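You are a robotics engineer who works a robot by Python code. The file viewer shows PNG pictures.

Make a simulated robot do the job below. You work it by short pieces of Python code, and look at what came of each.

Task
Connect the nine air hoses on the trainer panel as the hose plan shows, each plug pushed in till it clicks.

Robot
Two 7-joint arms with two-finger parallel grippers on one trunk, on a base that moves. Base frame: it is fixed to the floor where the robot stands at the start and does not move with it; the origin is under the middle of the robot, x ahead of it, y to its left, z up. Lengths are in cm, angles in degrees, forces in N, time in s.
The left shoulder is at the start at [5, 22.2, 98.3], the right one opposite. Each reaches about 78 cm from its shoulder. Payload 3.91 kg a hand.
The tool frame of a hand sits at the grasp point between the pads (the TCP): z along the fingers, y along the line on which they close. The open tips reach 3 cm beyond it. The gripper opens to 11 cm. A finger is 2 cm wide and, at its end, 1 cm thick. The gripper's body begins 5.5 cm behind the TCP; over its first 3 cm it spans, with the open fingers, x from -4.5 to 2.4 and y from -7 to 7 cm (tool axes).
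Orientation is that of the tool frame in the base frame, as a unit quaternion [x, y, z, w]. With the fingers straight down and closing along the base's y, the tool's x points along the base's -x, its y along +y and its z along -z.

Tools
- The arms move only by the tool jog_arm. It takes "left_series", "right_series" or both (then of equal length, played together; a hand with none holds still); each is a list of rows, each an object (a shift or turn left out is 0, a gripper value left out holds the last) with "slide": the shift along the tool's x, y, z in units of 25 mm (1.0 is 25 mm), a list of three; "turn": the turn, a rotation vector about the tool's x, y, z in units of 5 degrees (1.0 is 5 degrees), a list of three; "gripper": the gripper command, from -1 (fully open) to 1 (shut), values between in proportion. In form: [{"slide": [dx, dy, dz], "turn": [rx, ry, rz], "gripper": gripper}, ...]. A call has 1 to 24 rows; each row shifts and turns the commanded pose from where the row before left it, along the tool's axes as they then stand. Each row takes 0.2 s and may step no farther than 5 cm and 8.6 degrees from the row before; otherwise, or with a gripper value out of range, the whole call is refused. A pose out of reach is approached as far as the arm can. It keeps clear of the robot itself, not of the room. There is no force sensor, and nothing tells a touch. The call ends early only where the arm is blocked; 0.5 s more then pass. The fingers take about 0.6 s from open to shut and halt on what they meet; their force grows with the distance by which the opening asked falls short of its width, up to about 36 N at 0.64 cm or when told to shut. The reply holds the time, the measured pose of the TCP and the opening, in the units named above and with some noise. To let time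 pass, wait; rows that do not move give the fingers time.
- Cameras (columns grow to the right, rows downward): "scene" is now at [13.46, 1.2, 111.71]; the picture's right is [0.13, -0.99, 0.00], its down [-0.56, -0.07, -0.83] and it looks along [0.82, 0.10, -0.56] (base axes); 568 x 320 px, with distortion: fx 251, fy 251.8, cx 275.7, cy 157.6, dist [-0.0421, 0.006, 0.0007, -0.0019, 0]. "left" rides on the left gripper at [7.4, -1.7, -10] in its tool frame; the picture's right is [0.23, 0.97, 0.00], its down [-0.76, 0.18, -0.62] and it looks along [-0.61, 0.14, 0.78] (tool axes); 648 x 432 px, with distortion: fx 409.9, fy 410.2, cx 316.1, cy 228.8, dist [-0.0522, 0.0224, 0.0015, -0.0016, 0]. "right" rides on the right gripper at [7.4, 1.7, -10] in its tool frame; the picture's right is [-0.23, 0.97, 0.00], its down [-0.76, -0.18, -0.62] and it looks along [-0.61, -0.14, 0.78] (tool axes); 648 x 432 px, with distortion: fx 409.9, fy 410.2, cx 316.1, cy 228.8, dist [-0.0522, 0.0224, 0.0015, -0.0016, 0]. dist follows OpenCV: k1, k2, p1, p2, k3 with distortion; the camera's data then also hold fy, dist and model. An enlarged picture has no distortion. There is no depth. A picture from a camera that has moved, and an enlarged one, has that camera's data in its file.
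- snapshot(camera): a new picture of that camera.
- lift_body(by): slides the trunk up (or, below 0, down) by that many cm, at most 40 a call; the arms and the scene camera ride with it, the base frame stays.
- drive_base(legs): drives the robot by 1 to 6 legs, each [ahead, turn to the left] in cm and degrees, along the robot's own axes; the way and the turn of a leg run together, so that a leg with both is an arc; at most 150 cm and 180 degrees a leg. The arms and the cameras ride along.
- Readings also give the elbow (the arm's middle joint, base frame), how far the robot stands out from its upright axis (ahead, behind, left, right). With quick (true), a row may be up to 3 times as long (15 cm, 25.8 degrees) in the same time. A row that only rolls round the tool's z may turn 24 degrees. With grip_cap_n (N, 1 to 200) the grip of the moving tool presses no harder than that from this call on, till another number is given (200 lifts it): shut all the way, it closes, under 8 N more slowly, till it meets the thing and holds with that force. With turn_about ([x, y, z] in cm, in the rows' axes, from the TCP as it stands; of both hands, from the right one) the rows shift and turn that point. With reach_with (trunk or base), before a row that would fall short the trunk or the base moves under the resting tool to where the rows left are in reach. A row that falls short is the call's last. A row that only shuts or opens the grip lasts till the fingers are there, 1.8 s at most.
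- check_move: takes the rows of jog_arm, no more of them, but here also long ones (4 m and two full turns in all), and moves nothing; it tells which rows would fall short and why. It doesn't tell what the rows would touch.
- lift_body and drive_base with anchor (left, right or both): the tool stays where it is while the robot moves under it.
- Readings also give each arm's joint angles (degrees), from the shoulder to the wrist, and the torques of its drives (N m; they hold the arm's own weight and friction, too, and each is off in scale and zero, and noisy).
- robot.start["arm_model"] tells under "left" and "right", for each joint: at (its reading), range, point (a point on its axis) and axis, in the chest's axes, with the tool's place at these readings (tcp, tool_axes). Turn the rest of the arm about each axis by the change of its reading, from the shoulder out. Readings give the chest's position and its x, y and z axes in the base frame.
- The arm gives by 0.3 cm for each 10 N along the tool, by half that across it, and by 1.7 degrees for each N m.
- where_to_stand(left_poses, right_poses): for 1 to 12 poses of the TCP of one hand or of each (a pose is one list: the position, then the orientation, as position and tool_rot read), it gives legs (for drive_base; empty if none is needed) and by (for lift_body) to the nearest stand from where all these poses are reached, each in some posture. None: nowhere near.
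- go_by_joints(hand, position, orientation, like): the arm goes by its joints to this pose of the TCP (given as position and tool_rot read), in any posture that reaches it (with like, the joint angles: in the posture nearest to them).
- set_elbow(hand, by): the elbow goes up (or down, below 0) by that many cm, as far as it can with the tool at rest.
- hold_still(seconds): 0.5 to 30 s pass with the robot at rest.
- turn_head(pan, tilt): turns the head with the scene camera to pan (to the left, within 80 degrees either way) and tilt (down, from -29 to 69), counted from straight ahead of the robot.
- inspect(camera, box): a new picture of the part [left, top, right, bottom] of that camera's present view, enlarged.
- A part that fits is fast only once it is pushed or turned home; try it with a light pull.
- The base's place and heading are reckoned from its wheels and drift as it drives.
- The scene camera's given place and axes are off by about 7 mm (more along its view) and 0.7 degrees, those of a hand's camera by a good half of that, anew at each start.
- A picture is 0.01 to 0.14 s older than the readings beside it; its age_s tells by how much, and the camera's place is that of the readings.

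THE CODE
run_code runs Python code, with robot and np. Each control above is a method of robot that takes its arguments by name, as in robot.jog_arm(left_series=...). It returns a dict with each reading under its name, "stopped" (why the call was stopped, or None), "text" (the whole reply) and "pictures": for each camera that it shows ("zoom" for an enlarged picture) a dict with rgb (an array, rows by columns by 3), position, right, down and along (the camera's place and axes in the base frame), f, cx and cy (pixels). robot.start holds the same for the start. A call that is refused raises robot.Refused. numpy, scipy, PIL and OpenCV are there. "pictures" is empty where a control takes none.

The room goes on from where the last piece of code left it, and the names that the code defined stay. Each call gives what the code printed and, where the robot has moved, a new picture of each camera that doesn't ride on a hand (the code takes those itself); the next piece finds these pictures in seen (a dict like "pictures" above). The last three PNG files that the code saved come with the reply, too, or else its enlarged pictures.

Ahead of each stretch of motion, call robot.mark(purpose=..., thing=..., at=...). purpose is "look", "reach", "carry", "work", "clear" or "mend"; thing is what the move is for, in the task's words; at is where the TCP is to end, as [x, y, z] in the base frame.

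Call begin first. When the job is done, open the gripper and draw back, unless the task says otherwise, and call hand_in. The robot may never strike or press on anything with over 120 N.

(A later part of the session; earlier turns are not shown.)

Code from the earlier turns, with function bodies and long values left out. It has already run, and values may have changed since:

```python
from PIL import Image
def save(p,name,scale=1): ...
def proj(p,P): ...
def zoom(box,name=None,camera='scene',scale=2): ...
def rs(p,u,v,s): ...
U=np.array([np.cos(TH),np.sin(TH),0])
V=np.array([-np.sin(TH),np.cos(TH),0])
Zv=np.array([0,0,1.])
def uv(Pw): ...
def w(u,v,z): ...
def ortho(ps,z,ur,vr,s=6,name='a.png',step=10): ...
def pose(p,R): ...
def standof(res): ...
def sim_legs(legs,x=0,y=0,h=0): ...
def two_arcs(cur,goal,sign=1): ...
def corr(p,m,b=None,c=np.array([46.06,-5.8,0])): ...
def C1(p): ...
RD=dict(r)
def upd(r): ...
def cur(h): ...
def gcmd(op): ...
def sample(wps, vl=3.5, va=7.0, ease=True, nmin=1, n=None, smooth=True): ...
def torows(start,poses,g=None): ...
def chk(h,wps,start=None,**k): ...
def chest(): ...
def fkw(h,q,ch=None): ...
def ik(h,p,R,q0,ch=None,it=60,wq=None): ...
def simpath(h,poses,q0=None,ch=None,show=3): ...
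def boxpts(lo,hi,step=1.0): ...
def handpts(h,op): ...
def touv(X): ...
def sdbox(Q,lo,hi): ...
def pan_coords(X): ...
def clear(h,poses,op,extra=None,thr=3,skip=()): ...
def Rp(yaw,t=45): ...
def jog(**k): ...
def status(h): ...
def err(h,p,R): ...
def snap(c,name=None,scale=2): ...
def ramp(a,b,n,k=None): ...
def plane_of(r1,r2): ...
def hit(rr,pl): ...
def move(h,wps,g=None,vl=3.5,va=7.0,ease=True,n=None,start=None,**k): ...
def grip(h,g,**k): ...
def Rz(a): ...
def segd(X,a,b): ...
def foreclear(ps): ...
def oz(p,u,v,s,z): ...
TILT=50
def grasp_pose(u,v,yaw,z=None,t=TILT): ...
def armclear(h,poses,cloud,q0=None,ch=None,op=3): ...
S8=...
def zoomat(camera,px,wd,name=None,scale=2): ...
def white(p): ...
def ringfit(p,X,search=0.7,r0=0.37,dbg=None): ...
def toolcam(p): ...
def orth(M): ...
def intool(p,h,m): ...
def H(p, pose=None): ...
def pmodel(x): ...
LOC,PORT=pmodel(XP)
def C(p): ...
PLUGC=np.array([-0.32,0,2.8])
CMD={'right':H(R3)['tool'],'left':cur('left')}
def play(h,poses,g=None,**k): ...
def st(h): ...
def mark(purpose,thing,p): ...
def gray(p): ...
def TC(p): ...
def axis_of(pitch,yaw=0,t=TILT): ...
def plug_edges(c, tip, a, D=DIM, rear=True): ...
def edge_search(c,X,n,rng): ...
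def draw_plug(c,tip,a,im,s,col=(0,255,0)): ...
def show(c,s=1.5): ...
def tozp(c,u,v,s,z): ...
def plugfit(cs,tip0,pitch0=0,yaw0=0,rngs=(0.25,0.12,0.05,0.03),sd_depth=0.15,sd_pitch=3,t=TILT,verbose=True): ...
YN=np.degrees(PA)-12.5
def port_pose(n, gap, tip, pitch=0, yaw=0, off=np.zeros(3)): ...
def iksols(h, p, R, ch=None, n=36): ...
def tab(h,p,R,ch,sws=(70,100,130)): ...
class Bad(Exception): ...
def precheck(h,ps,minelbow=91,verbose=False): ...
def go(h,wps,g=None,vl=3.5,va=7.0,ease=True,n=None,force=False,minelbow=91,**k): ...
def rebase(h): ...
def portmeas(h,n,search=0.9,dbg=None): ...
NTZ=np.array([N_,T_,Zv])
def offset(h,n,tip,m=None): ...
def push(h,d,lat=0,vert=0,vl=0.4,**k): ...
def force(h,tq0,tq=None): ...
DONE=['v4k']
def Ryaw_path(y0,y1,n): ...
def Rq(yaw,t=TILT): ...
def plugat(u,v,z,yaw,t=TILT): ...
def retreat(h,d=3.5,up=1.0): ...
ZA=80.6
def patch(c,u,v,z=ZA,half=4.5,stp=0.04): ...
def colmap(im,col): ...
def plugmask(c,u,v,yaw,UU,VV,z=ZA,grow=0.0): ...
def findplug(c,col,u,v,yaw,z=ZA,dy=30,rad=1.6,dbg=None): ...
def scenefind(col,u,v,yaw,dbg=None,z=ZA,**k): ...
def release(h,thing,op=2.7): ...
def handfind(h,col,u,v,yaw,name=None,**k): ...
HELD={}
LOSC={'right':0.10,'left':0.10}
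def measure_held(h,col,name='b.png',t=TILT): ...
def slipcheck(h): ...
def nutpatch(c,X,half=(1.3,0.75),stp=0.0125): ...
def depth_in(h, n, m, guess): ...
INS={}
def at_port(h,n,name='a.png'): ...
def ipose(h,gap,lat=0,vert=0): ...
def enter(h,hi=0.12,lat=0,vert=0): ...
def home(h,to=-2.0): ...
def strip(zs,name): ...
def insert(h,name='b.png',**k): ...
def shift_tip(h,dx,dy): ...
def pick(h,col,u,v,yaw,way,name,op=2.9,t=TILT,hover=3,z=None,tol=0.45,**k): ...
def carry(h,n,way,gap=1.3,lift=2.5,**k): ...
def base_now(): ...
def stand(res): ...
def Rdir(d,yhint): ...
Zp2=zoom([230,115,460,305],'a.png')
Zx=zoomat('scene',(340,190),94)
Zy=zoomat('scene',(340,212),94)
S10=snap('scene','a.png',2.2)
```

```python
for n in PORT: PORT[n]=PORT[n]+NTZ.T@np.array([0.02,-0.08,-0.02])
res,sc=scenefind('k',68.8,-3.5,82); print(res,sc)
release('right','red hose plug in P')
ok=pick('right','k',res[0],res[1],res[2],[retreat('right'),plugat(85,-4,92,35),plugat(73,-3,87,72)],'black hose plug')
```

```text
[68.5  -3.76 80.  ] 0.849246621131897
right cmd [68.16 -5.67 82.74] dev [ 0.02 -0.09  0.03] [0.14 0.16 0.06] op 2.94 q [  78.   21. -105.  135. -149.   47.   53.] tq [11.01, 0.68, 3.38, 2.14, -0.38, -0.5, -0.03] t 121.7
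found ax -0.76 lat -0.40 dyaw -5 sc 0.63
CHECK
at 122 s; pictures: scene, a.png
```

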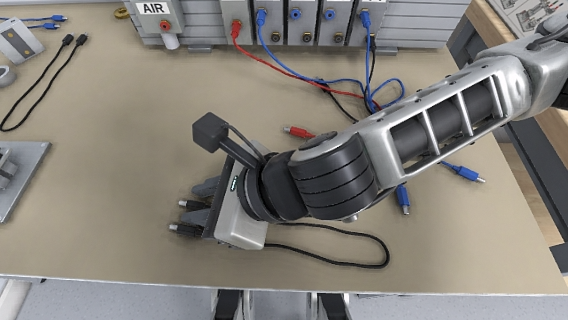

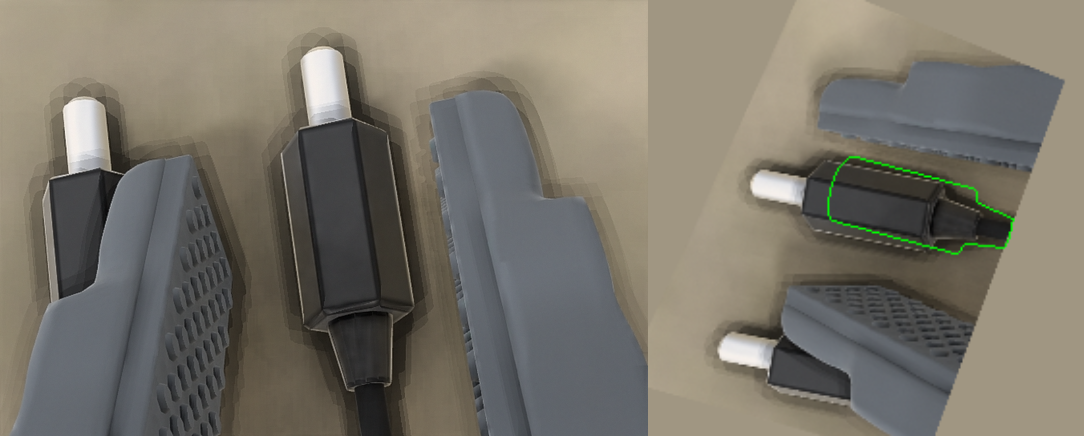

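```python
_old_colmap=colmap
def colmap(im,col):
    if col!='k': return _old_colmap(im,col)
    f=im.astype(float); mx=f.max(2); tan=(f[...,0]-f[...,2]>20); tab=np.percentile(mx[tan],70) if tan.sum()>200 else 160
    return np.clip((0.62*tab-mx)/(0.1*tab),0,1)*(1-np.clip((f[...,2]-f[...,0]-8)/5,0,1))*(1-np.clip((f[...,0]-f[...,2]-16)/6,0,1))
print(handfind('right','k',68.5,-3.76,80,'a.png'))
grip('right',1); print(RD['right_opening']); measure_held('right','k'); HELD['right']['name']='black hose plug'
```

```text
(array([68.88, -4.1 , 80.  ]), 0.7020639777183533)
1.35
plug tip [ 0.08 -0.45  7.74] pitch 0.0 yaw 0.6 depth shift 3.25 med res 0.39 outl 8 / 27
prior [ 1.25 -0.26  4.7 ] z 82.7 82.74
at 122 s; pictures: scene, a.png, b.png
```

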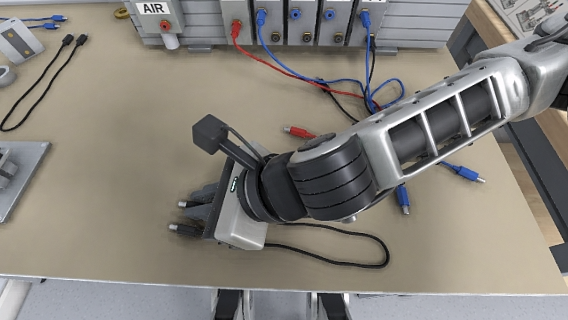

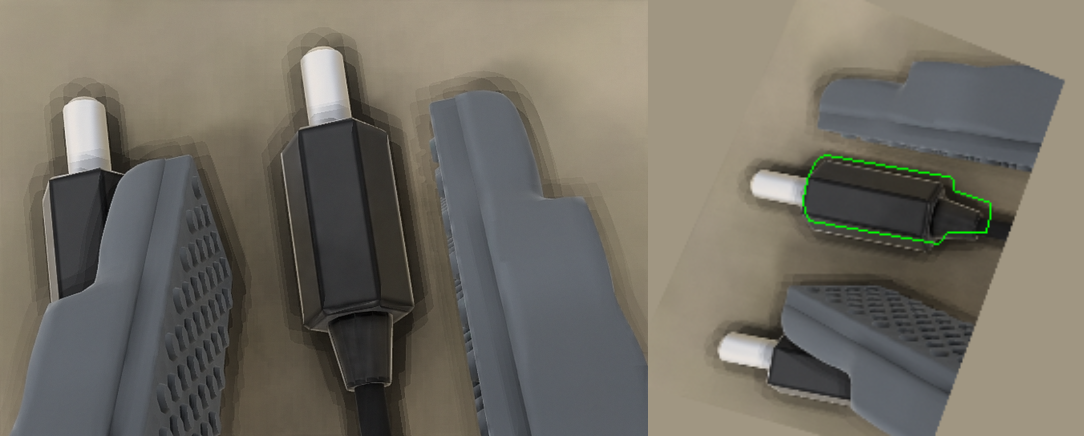

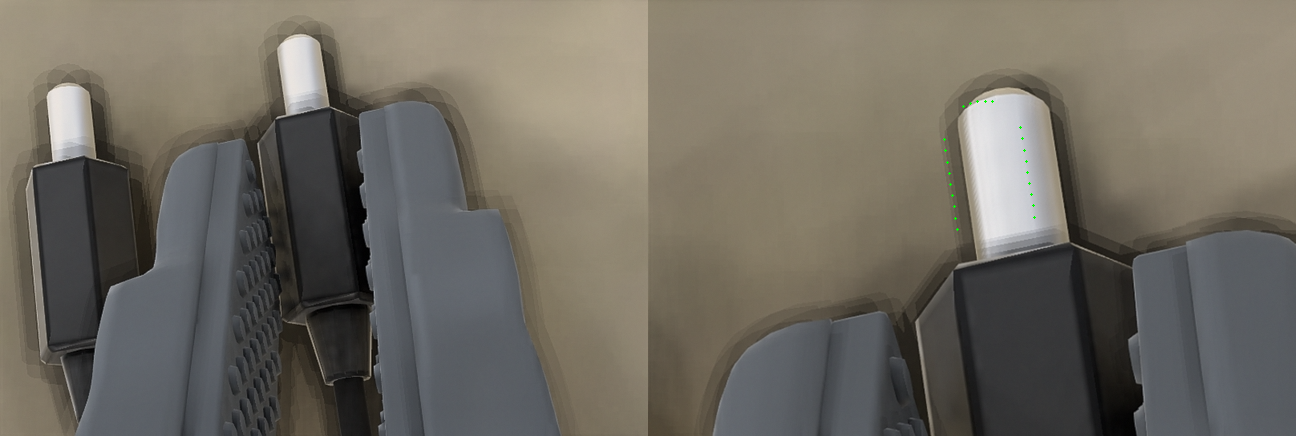

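```python
YMID={'right':0.02,'left':0.0}
def measure_held(h,col,name='b.png',t=TILT,za=80.63,tip0=None):
    c=H(snap(h)); T,R=c['tool']; Tz=(2*T[2]+CMD[h][0][2])/3
    pc=uv(T+R@PLUGC); a=R@axis_of(0,t=t); yaw=np.degrees(np.arctan2(a@V,a@U))
    z=zoomat(h,proj(c,T+R@PLUGC),230); hz=H(z); cp=TC(z)['position']
    if tip0 is None:
        (u,v,y),sc=findplug(hz,col,pc[0],pc[1],yaw,dy=4,rad=1.2)
        d=np.cos(np.radians(yaw))*U+np.sin(np.radians(yaw))*V
        tip0=R.T@(w(u,v,ZA)+2.5*d-T); los=(tip0-cp)/np.linalg.norm(tip0-cp)
        tip0=tip0+los*((za-Tz)-(R@tip0)[2])/(R@los)[2]; tip0[1]=YMID[h]
    los=(tip0-cp)/np.linalg.norm(tip0-cp)
    box=proj(TC(snap(h)),tip0-0.6*axis_of(0,t=t)); G=zoomat(h,box,108); cg=TC(G)
    x=plugfit([cg],tip0,sd_pitch=0.5,rngs=(0.12,0.07,0.04,0.03),sd_depth=0.1,t=t)
    im=show(cg,1.0); draw_plug(cg,x[:3],axis_of(x[3],x[4],t),im,1.0)
    Image.fromarray(np.hstack([show(z,1.0),im])).save(name)
    sh=(x[:3]-tip0)@los; print('prior',tip0,'z',T[2].round(2),CMD[h][0][2].round(2))
    HELD[h]=dict(tip=x[:3]+LOSC[h]*los,prior=tip0+LOSC[h]*los,G=G,box=box,col=col,t=t,los=los,shift=sh,name='plug'); return abs(sh)<0.2
ok=measure_held('right','k','c.png'); HELD['right']['name']='black hose plug'
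if ok:
    ok=carry('right','v1k',[plugat(73,8,85,62),plugat(84,3,89,25),plugat(91.5,-12,92,3),plugat(93.8,-15.2,88,YN),plugat(94.6,-15.2,85.7,YN)],lift=1.5,vl=3.2)
    S11=snap('scene')
```

```text
plug tip [1.3  0.05 4.75] pitch -0.0 yaw 0.8 depth shift 0.04 med res 0.06 outl 0 / 27
prior [1.22 0.02 4.67] z 82.7 82.74
right cmd [ 94.19 -15.05  87.57] dev [ 0.04  0.08 -0.14] [ 0.2  -0.01 -0.15] op 1.35 q [  85.   14.  -94.  104. -146.   90.   95.] tq [16.28, 0.26, 4.56, -0.29, -1.08, 0.09, 0.02] t 126.7
slip px -2 0 score 0.69
v1k gap/lat/vert [ 1.37 -0.01  0.14] port diff [ 0.09  0.12 -0.06] rms 0.004 n 90
at 127 s; pictures: scene, c.png, a.png
```

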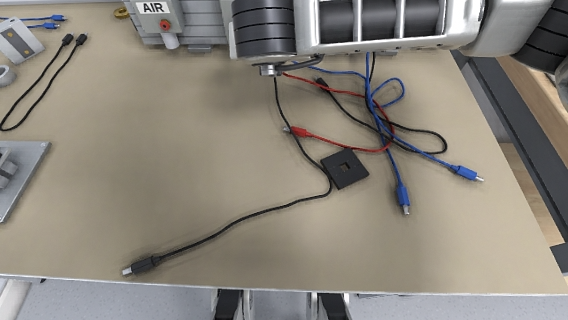

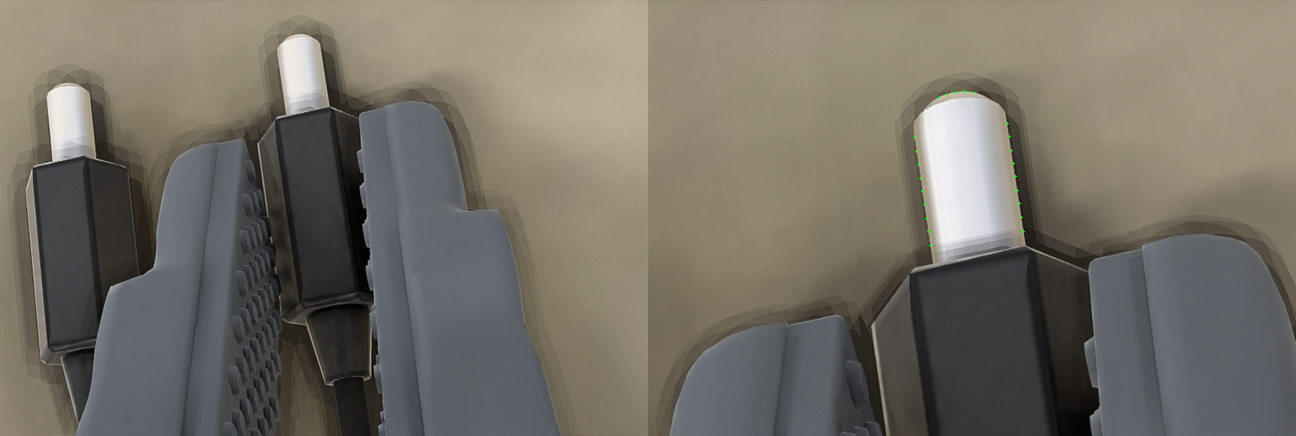

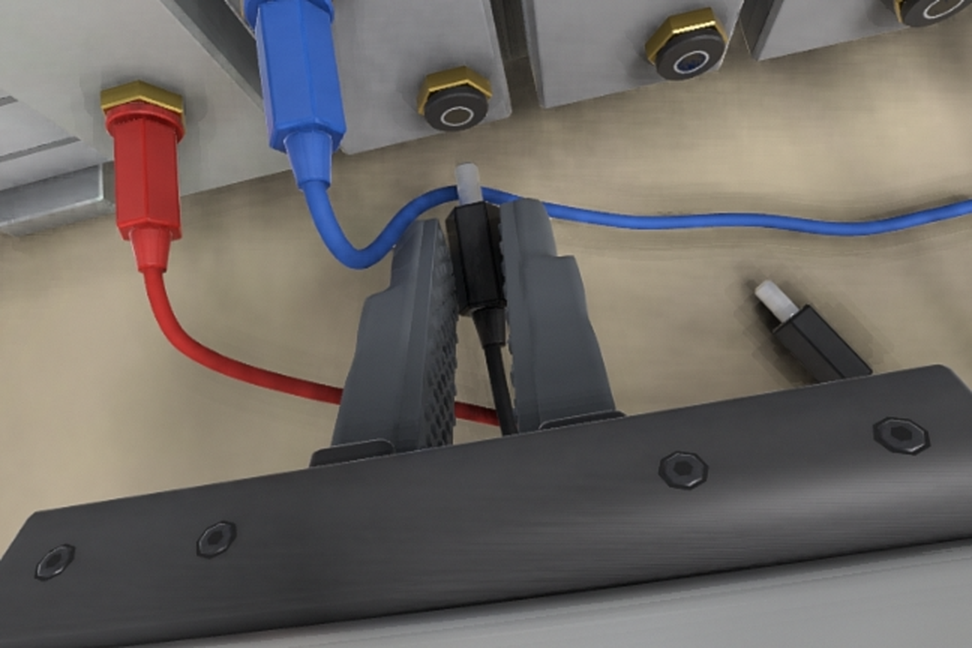

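```python
g,F,z=enter('right'); save(z,'b.png',1.3); snap('right','a.png',1.5);
```

```text
enter: gap -0.34 lat -0.01 match 0.98 F [8.35 3.82 0.01]
at 128 s; pictures: scene, b.png, a.png
```

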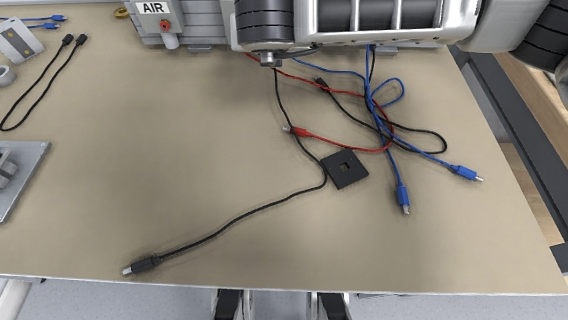

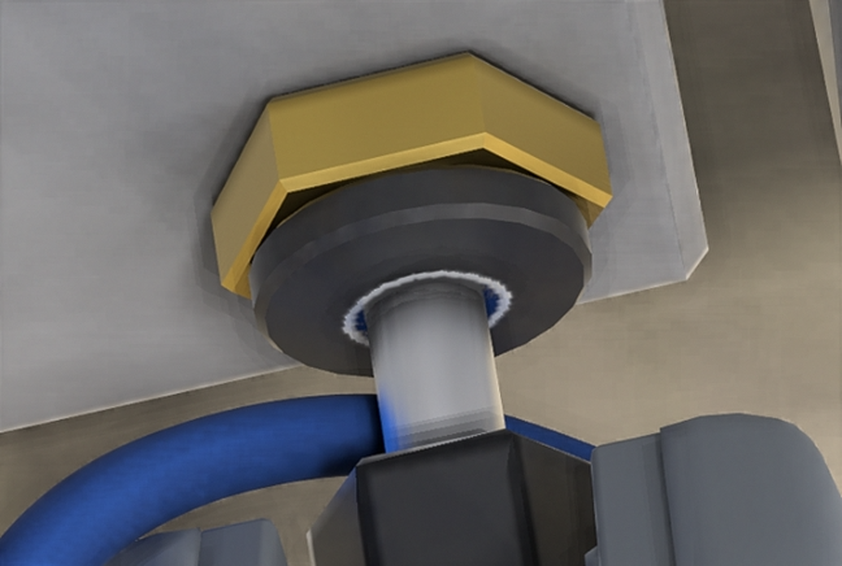

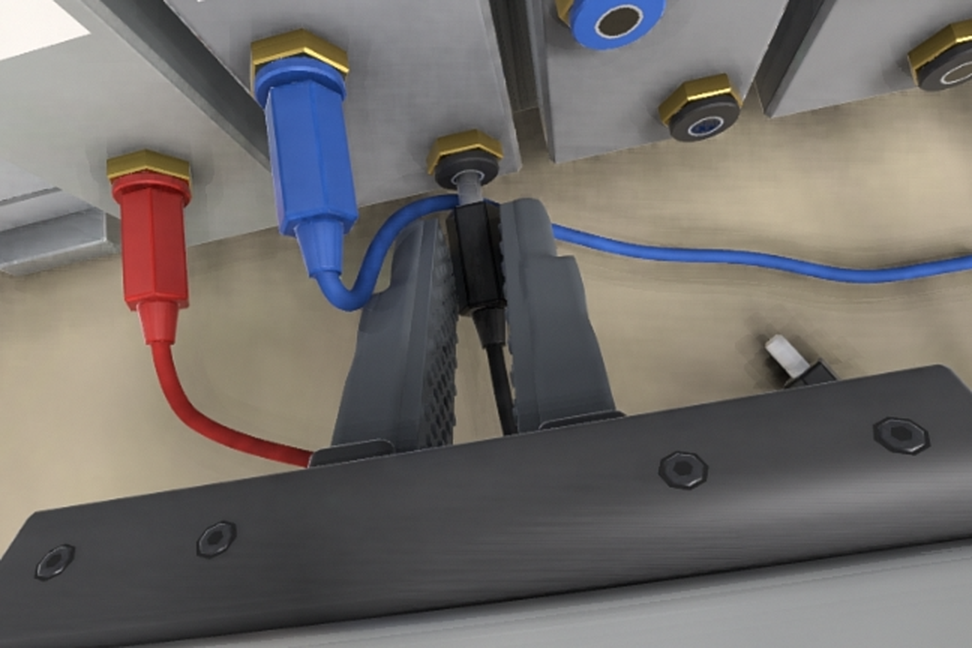

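```python
mark('mend','blue hose caught under the black plug',ipose('right',0.5,-1.3,4.6)[0])
go('right',[ipose('right',0.5),ipose('right',0.6,-1.3,1.0),ipose('right',0.6,-1.3,4.6)],vl=1.2); st('right')
snap('right','a.png',1.5);
```

```text
right cmd [ 94.89 -16.4   92.3 ] dev [-0.07  0.11  0.04] [-0.19 -0.13 -0.08] op 1.35 q [  90.   17.  -90.  106. -140.   91.   91.] tq [17.34, 0.3, 5.01, -0.76, -1.26, 0.2, 0.11] t 130.2
at 130 s; pictures: scene, a.png
```

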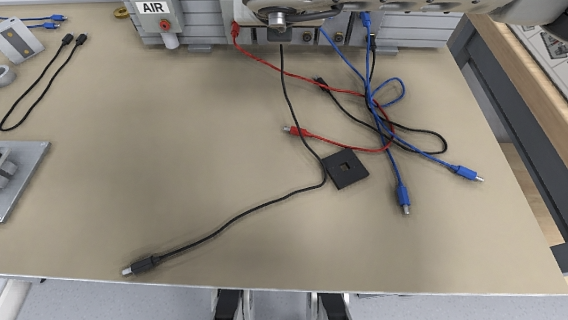

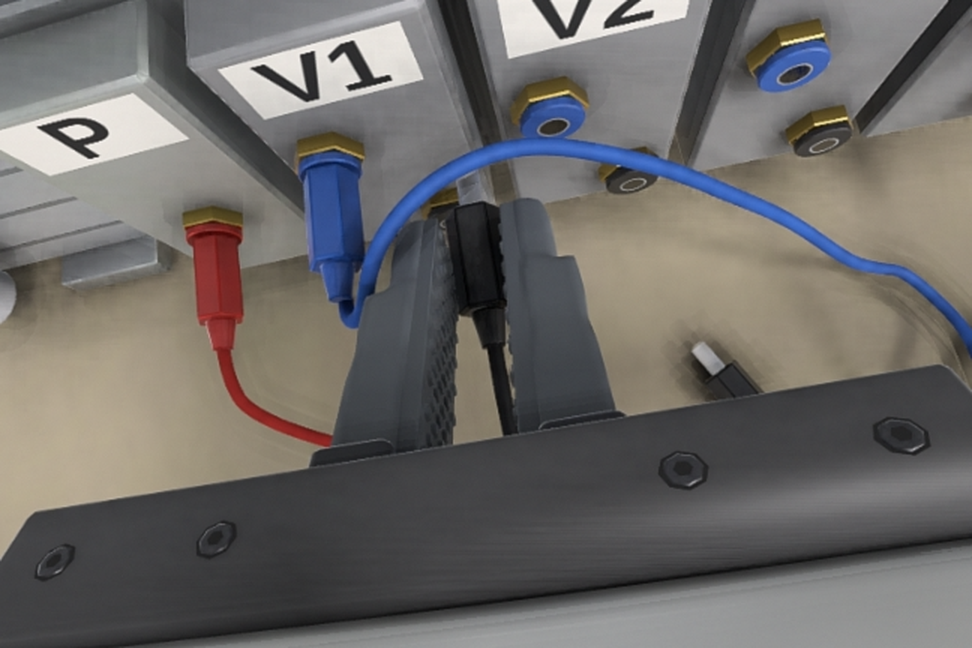

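```python
mark('carry','black hose plug to V1',ipose('right',0.9)[0])
go('right',[ipose('right',0.7,-1.2,1.2),ipose('right',0.9,0,0.05)],vl=1.2); st('right')
o=at_port('right','v1k')
```

```text
right cmd [ 94.65 -15.08  87.75] dev [ 0.03  0.12 -0.13] [-0.19 -0.13 -0.08] op 1.35 q [  86.   14.  -94.  104. -145.   90.   95.] tq [16.29, 0.37, 4.48, -0.17, -0.96, 0.22, 0.06] t 131.7
slip px -1 16 score 0.59
v1k gap/lat/vert [ 0.85  0.   -0.14] port diff [ 0.03  0.17 -0.22] rms 0.004 n 90
at 132 s; pictures: scene, a.png
```

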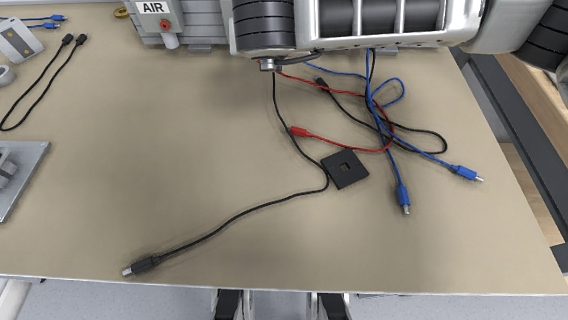

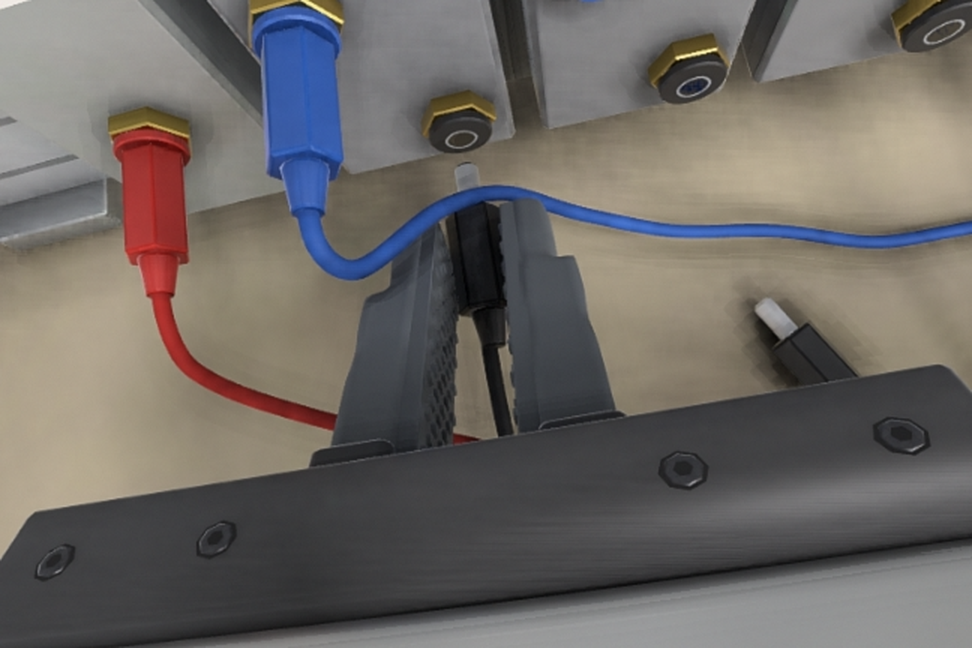

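```python
z=zoomat('right',(318,128),108,'a.png',1.5); Image.fromarray(show(HELD['right']['G2'])).save('b.png')
```

```text
at 132 s; pictures: a.png, b.png
```

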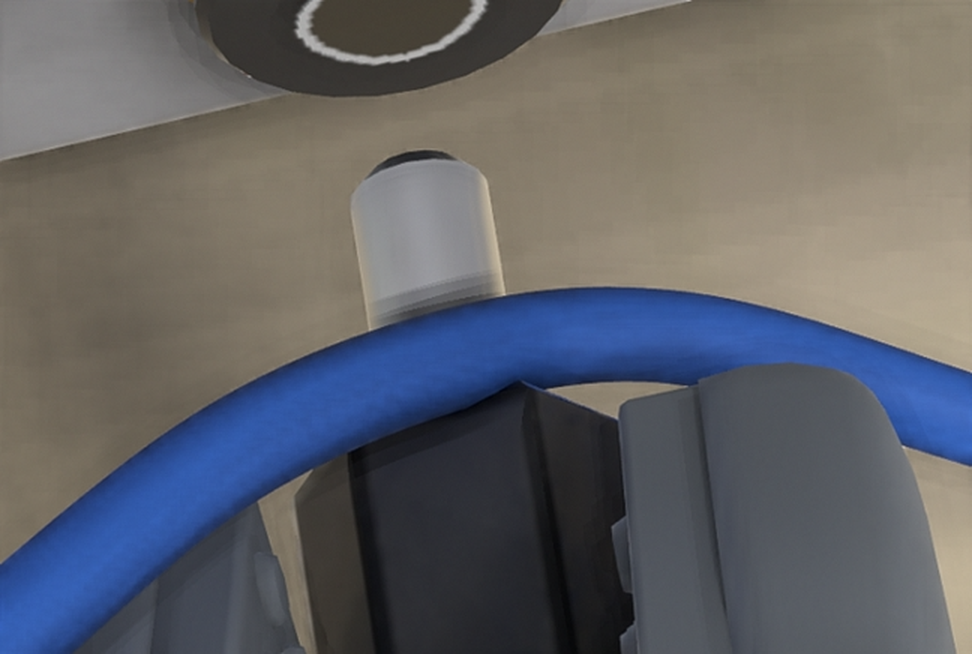

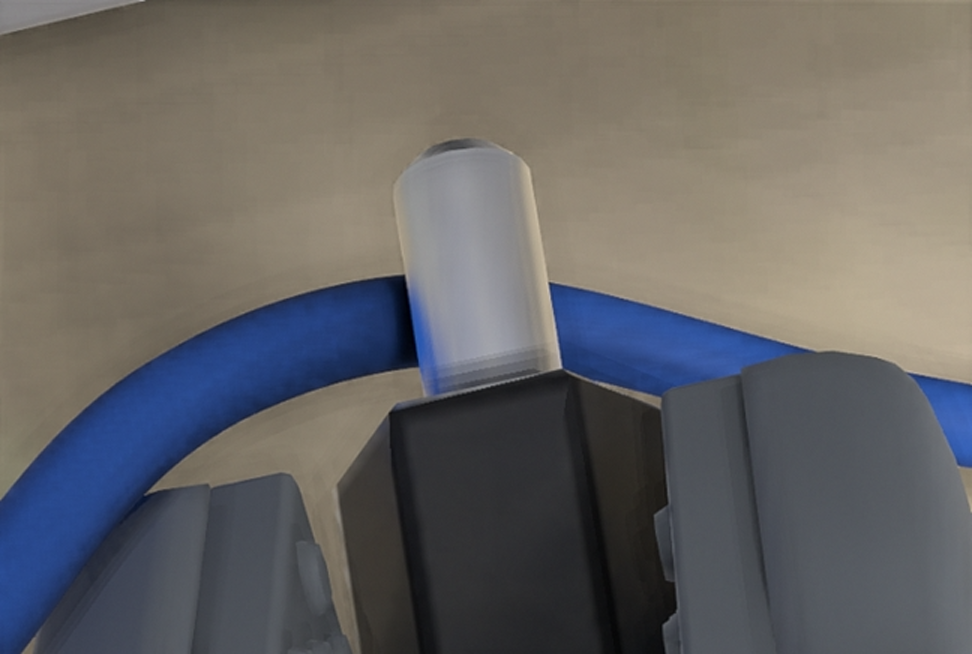

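```python
mark('mend','blue hose lying on the black plug',ipose('right',0.8)[0])
go('right',[ipose('right',1.3,0.8,-2.4),ipose('right',1.2,2.4,-3.3),ipose('right',0.5,2.2,-1.2),ipose('right',0.6,0,0)],vl=1.2); st('right')
o=at_port('right','v1k')
```

```text
right cmd [ 94.9  -15.09  87.61] dev [ 0.01 -0.09  0.06] [-0.09 -0.17 -0.03] op 1.35 q [  86.   14.  -94.  103. -145.   89.   94.] tq [15.89, 0.82, 4.32, 0.22, -0.99, 0.18, 0.06] t 133.9
slip px -2 0 score 0.54
v1k gap/lat/vert [ 0.57 -0.13 -0.1 ] port diff [ 0.07 -0.09 -0.1 ] rms 0.005 n 90
at 134 s; pictures: scene, a.png
```

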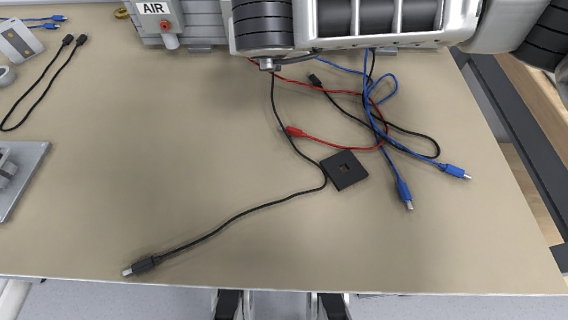

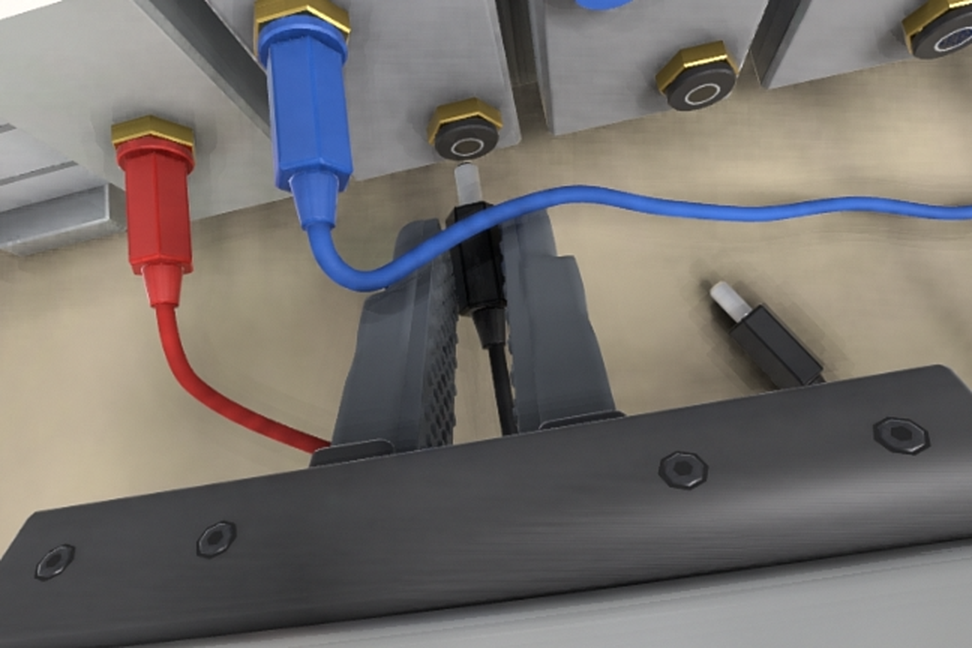

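```python
ok=insert('right'); snap('right','a.png',1.5);
```

```text
enter: gap -0.38 lat 0.00 match 0.99 F [ 6.26  0.26 -1.96]
home: gap -1.43 match 0.61 F [18.85  5.26 -3.36]
pull: gap -0.71 match 0.47 F [-6.08 -1.76 -0.21]
NOT SEATED
at 138 s; pictures: scene, b.png, a.png
```

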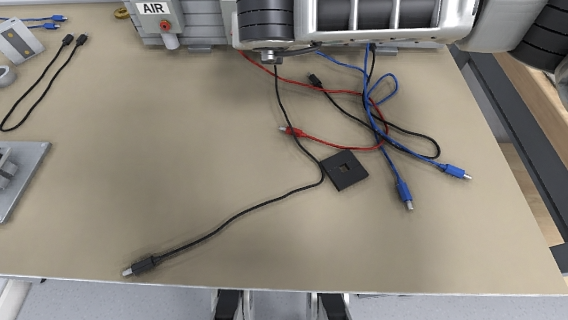

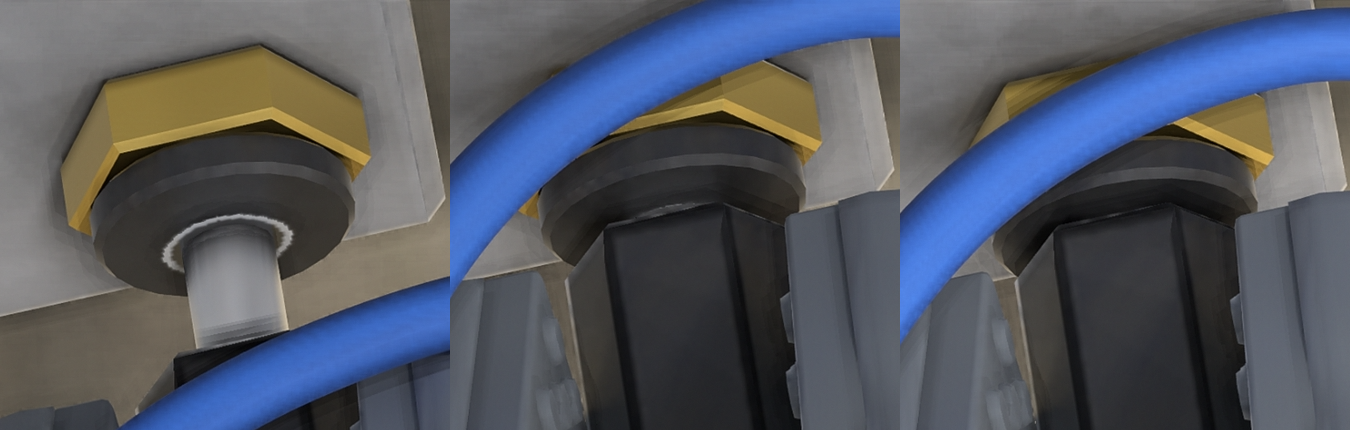

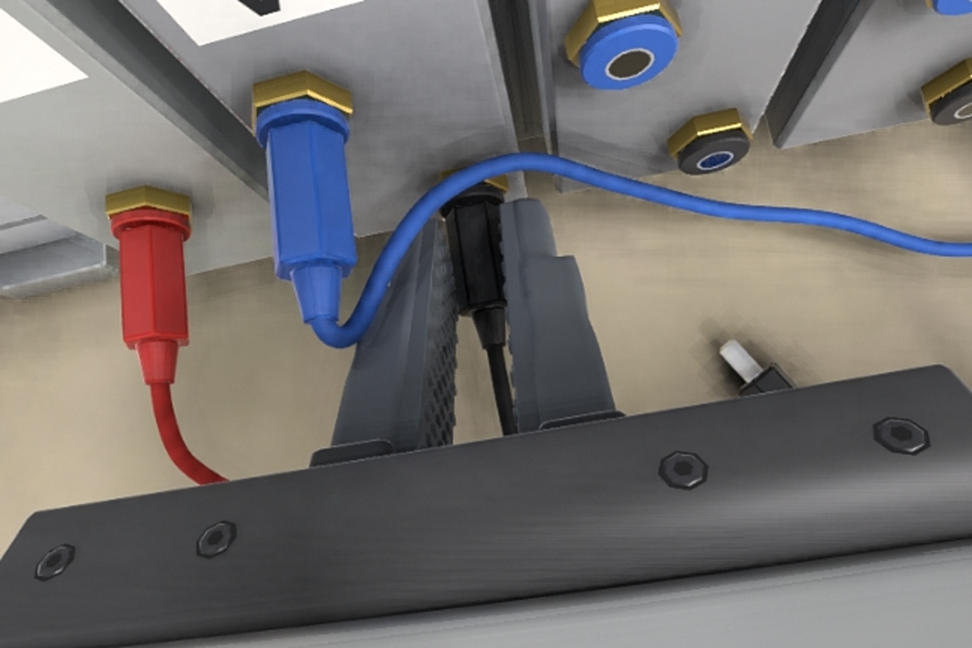

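```python
for n in ('v2k','v2b'): offset('right',n,HELD['right']['tip'])
print(force('right',INS['right']['tq']), 'commanded gap', INS['right']['o'][0]-NTZ[0]@(CMD['right'][0]-INS['right']['start'][0]))
z=zoomat('right',(318,128),108,'a.png',1.5)
```

```text
v2k gap/lat/vert [-1.25 -6.05 -0.06] port diff [-0.07  0.05 -0.19] rms 0.005 n 90
v2b gap/lat/vert [-1.29 -3.64  4.58] port diff [-0.11  0.06 -0.13] rms 0.005 n 90
[-6.08 -1.76 -0.21] commanded gap -1.075000000000002
at 138 s; pictures: a.png
```

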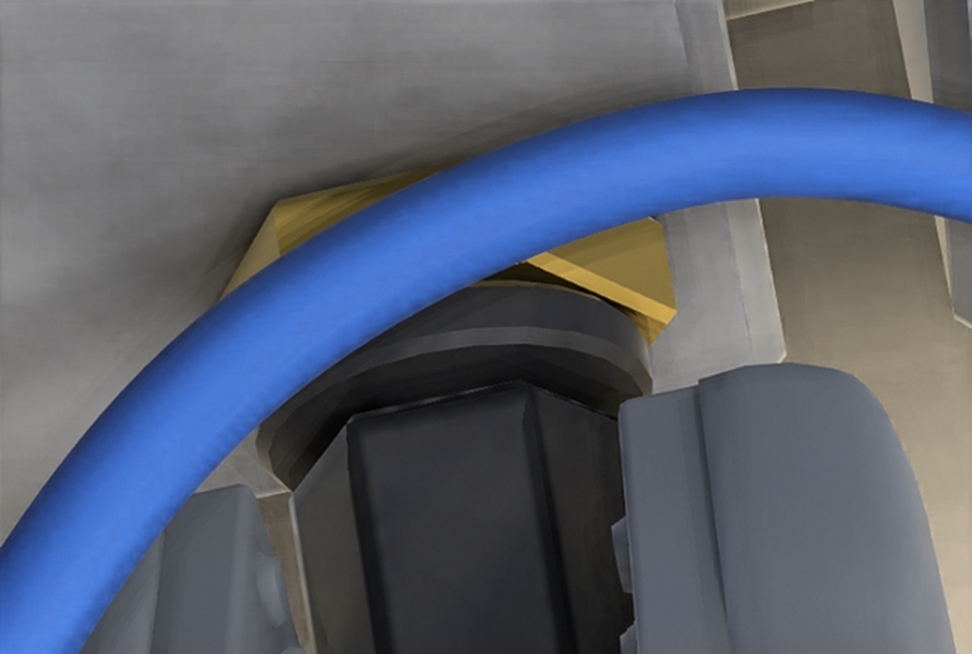

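```python
mark('work','black hose plug into v1k',ipose('right',-1.27)[0])
go('right',[ipose('right',-2.35)],vl=0.45,ease=False); print(force('right',INS['right']['tq'])); offset('right','v2k',HELD['right']['tip']); za=zoomat('right',(318,128),108)
go('right',[ipose('right',-0.9)],vl=0.6,ease=False); print(force('right',INS['right']['tq'])); offset('right','v2k',HELD['right']['tip']); zb=zoomat('right',(318,128),108)
strip([z,za,zb],'a.png')
```

```text
[25.12  5.37 -4.28]
v2k gap/lat/vert [-1.33 -6.02  0.07] port diff [-0.09 -0.02 -0.  ] rms 0.004 n 90
[-9.3  -3.07 -1.56]
v2k gap/lat/vert [-1.31 -6.03 -0.02] port diff [-0.08  0.03 -0.18] rms 0.004 n 90
at 139 s; pictures: scene, a.png
```

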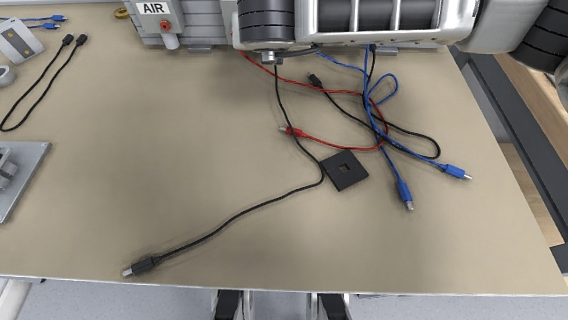

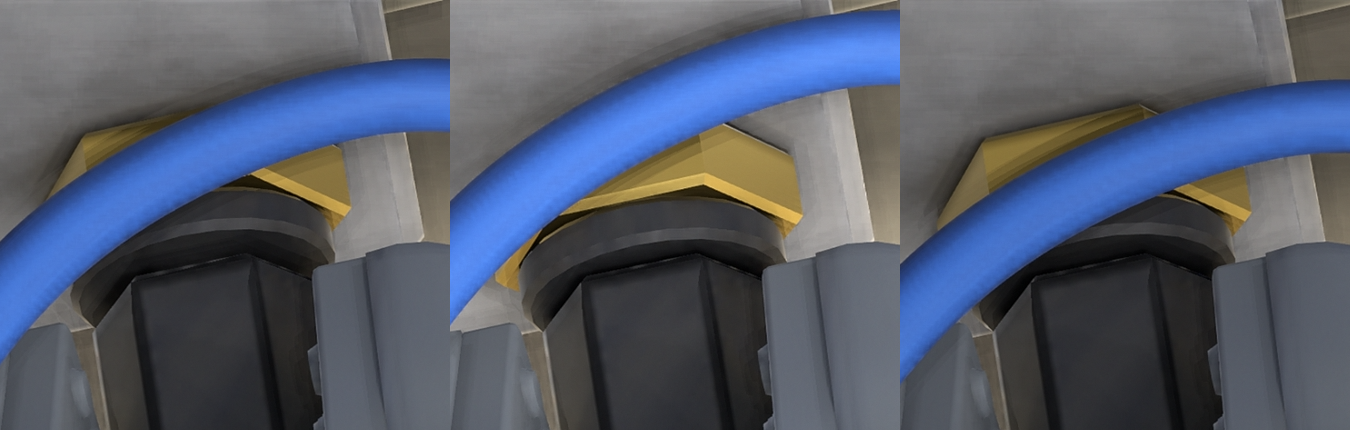

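```python
DONE.append('v1k')
release('right','black hose plug in V1')
hov=plugat(87,-22,90,60,40)
mark('reach','red hose, to draw it out of the pile',hov[0])
go('right',[retreat('right',4,0.5),plugat(89,-19,92,25,46),hov],vl=3); st('right')
R5=snap('right','a.png',2); Zs=zoom([220,30,480,230],'b.png')
```

```text
right cmd [ 86.22 -23.35  92.35] dev [-0.   -0.09 -0.17] [-0.07  0.1  -0.12] op 2.75 q [ 90.  53. -85. 123. -95.  55.  12.] tq [12.42, 0.74, 4.71, -0.59, 0.12, -1.05, -0.02] t 147.4
at 147 s; pictures: scene, a.png, b.png
```

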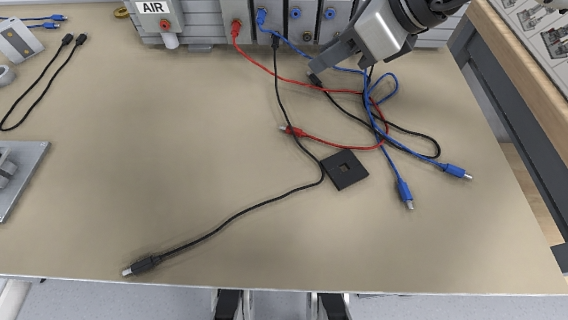

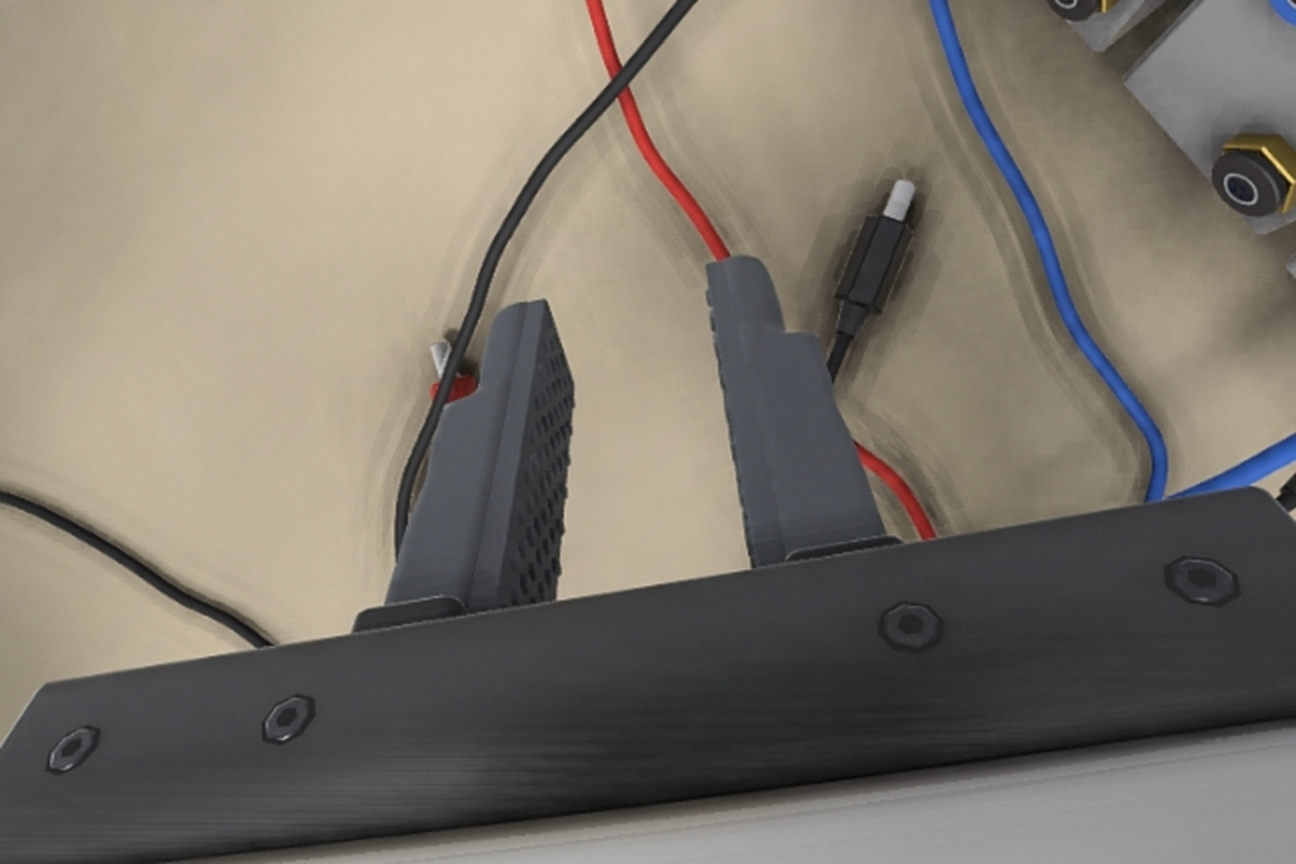

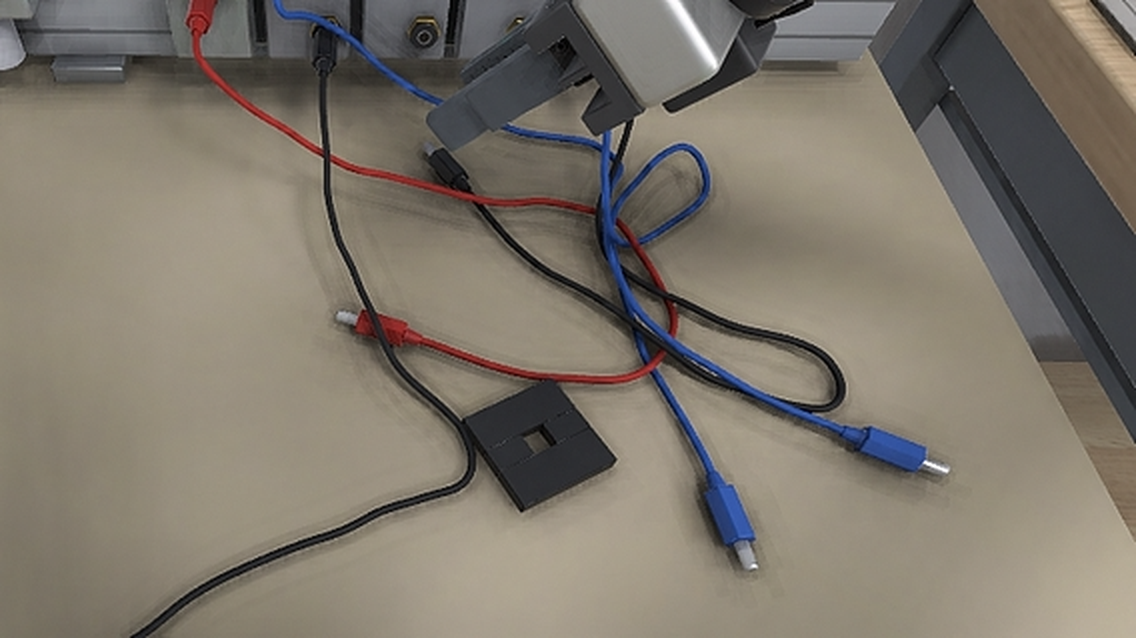

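```python
cZs=C(Zs); hR5=H(R5)
pl=plane_of(rs(cZs,520,202,2),rs(cZs,580,206,2))
for a in ((862,448),(900,485),(930,535),(720,255),(660,165)): print(uv(hit(rs(hR5,*a,2),pl)))
print(oz(cZs,545,201,2,80.4),oz(cZs,485,201,2,80.7),oz(cZs,600,211,2,80.4), 'black2', oz(cZs,520,250,2,80.2),oz(cZs,490,218,2,80.2))
print(oz(hR5,862,448,2,80.4),oz(hR5,900,485,2,80.4),oz(hR5,930,535,2,80.4))
```

```text
[ 89.84 -26.56  81.38]
[ 90.   -28.05  81.07]
[ 89.71 -29.62  81.16]
[ 90.39 -19.85  81.63]
[ 90.84 -16.69  81.58]
[ 90.92 -28.41  80.4 ] [ 90.7  -24.71  80.7 ] [ 89.99 -31.55  80.4 ] black2 [ 87.17 -26.41  80.2 ] [ 89.79 -24.98  80.2 ]
[ 89.96 -26.63  80.4 ] [ 90.08 -28.14  80.4 ] [ 89.79 -29.77  80.4 ]
at 147 s; pictures: none, as the robot has not moved
```

```python
def hose_pose(u,v,z,yaw,t,pt=(-0.3,0,2.5)):
    R=Rp(yaw,t); return (w(u,v,z)-R@np.array(pt),R)
gh=hose_pose(90.0,-27.8,81.05,52,35)
print(clear('right',[gh],2.2))
mark('reach','red hose',gh[0])
go('right',[(gh[0]+3.5*Zv,gh[1]),gh],g=gcmd(2.2),vl=2.2); st('right')
grip('right',1); print(RD['right_opening']); zoomat('right',(322,170),260,'a.png',1.2)
if 0.1<RD['right_opening']<0.7:
    mark('work','red hose, drawn out of the pile',hose_pose(81,4,82,52,35)[0])
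    go('right',[hose_pose(89,-25,83.5,52,35),hose_pose(85.5,-12,84.5,52,35)],vl=1.8); st('right')
Zs=zoom([200,30,490,250],'b.png')
```

```text
{('finger', 'table'): (0.3, 0)}
right cmd [ 89.27 -28.74  83.27] dev [-0.06 -0.01  0.04] [ 0.34  0.13 -0.21] op 2.24 q [  82.   56.  -92.  116. -104.   50.   11.] tq [11.83, 1.26, 4.01, 0.48, 0.04, -0.59, 0.12] t 149.3
0.22
right cmd [ 84.77 -12.94  86.72] dev [-0.09 -0.14  0.04] [ 0.19  0.16 -0.25] op 0.22 q [  86.   29.  -90.  118. -117.   63.   43.] tq [14.24, 0.05, 4.86, 0.37, -0.14, -0.92, 0.06] t 152.4
at 153 s; pictures: scene, a.png, b.png
```

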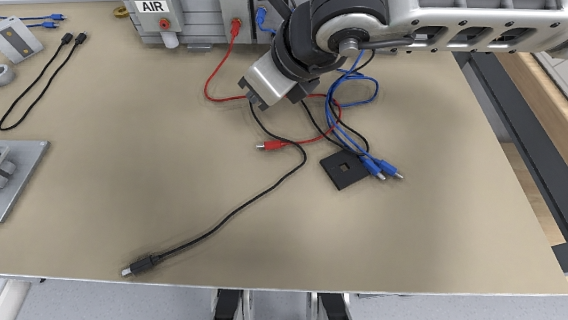

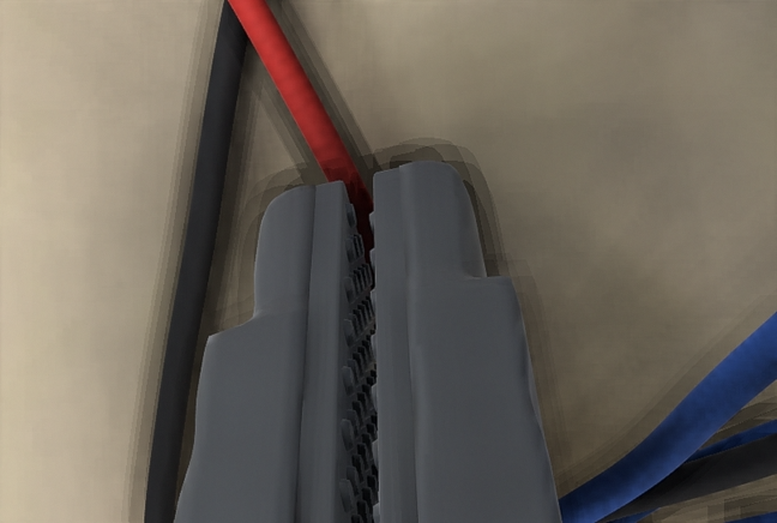

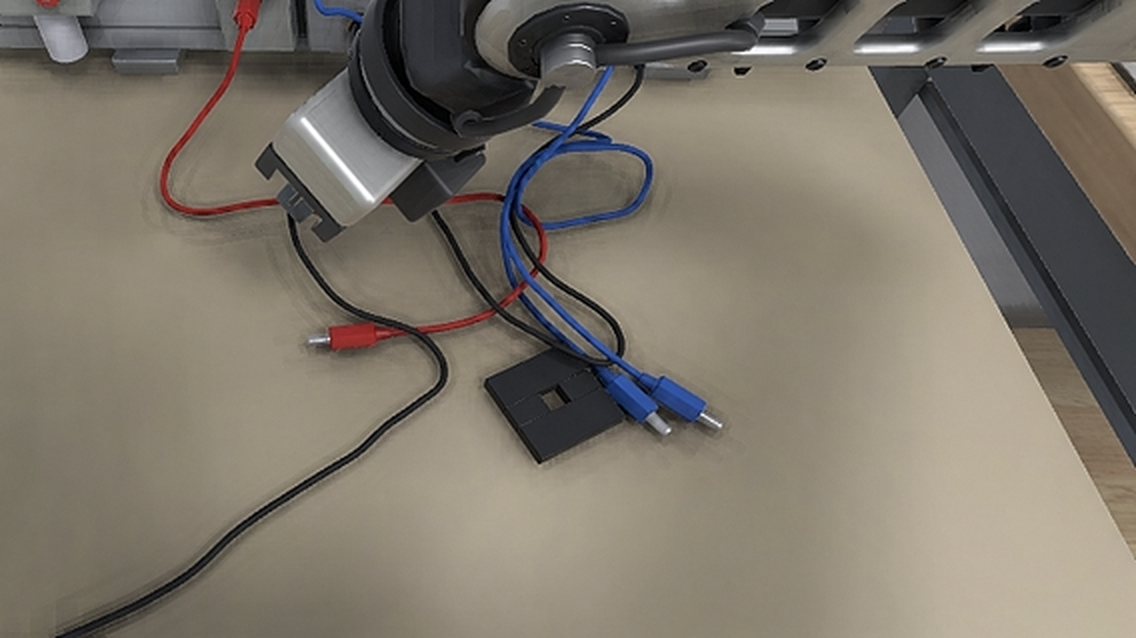

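```python
mark('clear','red hose',plugat(76,-36,98,60)[0])
go('right',[hose_pose(85.5,-12,82.3,52,35)],vl=1.2)
grip('right',gcmd(2.0))
go('right',[retreat('right',4,1),plugat(80,-25,95,58,42),plugat(76,-37,98,65)],g=gcmd(2.9)); st('right')
upd(robot.turn_head(pan=32, tilt=36))
S12=snap('scene','c.png',2.2); L3=snap('left','a.png',2)
Z12=zoom([130,60,400,260],'b.png',scale=2.2)
```

```text
right cmd [ 75.18 -38.76 100.04] dev [-0.11  0.14  0.08] [-0.24 -0.04 -0.25] op 2.91 q [ 90.  99. -70. 136. -52.  60. -30.] tq [3.89, 0.09, 3.34, -2.47, 0.49, -0.84, 0.09] t 157.4
at 159 s; pictures: scene, c.png, a.png, b.png
```

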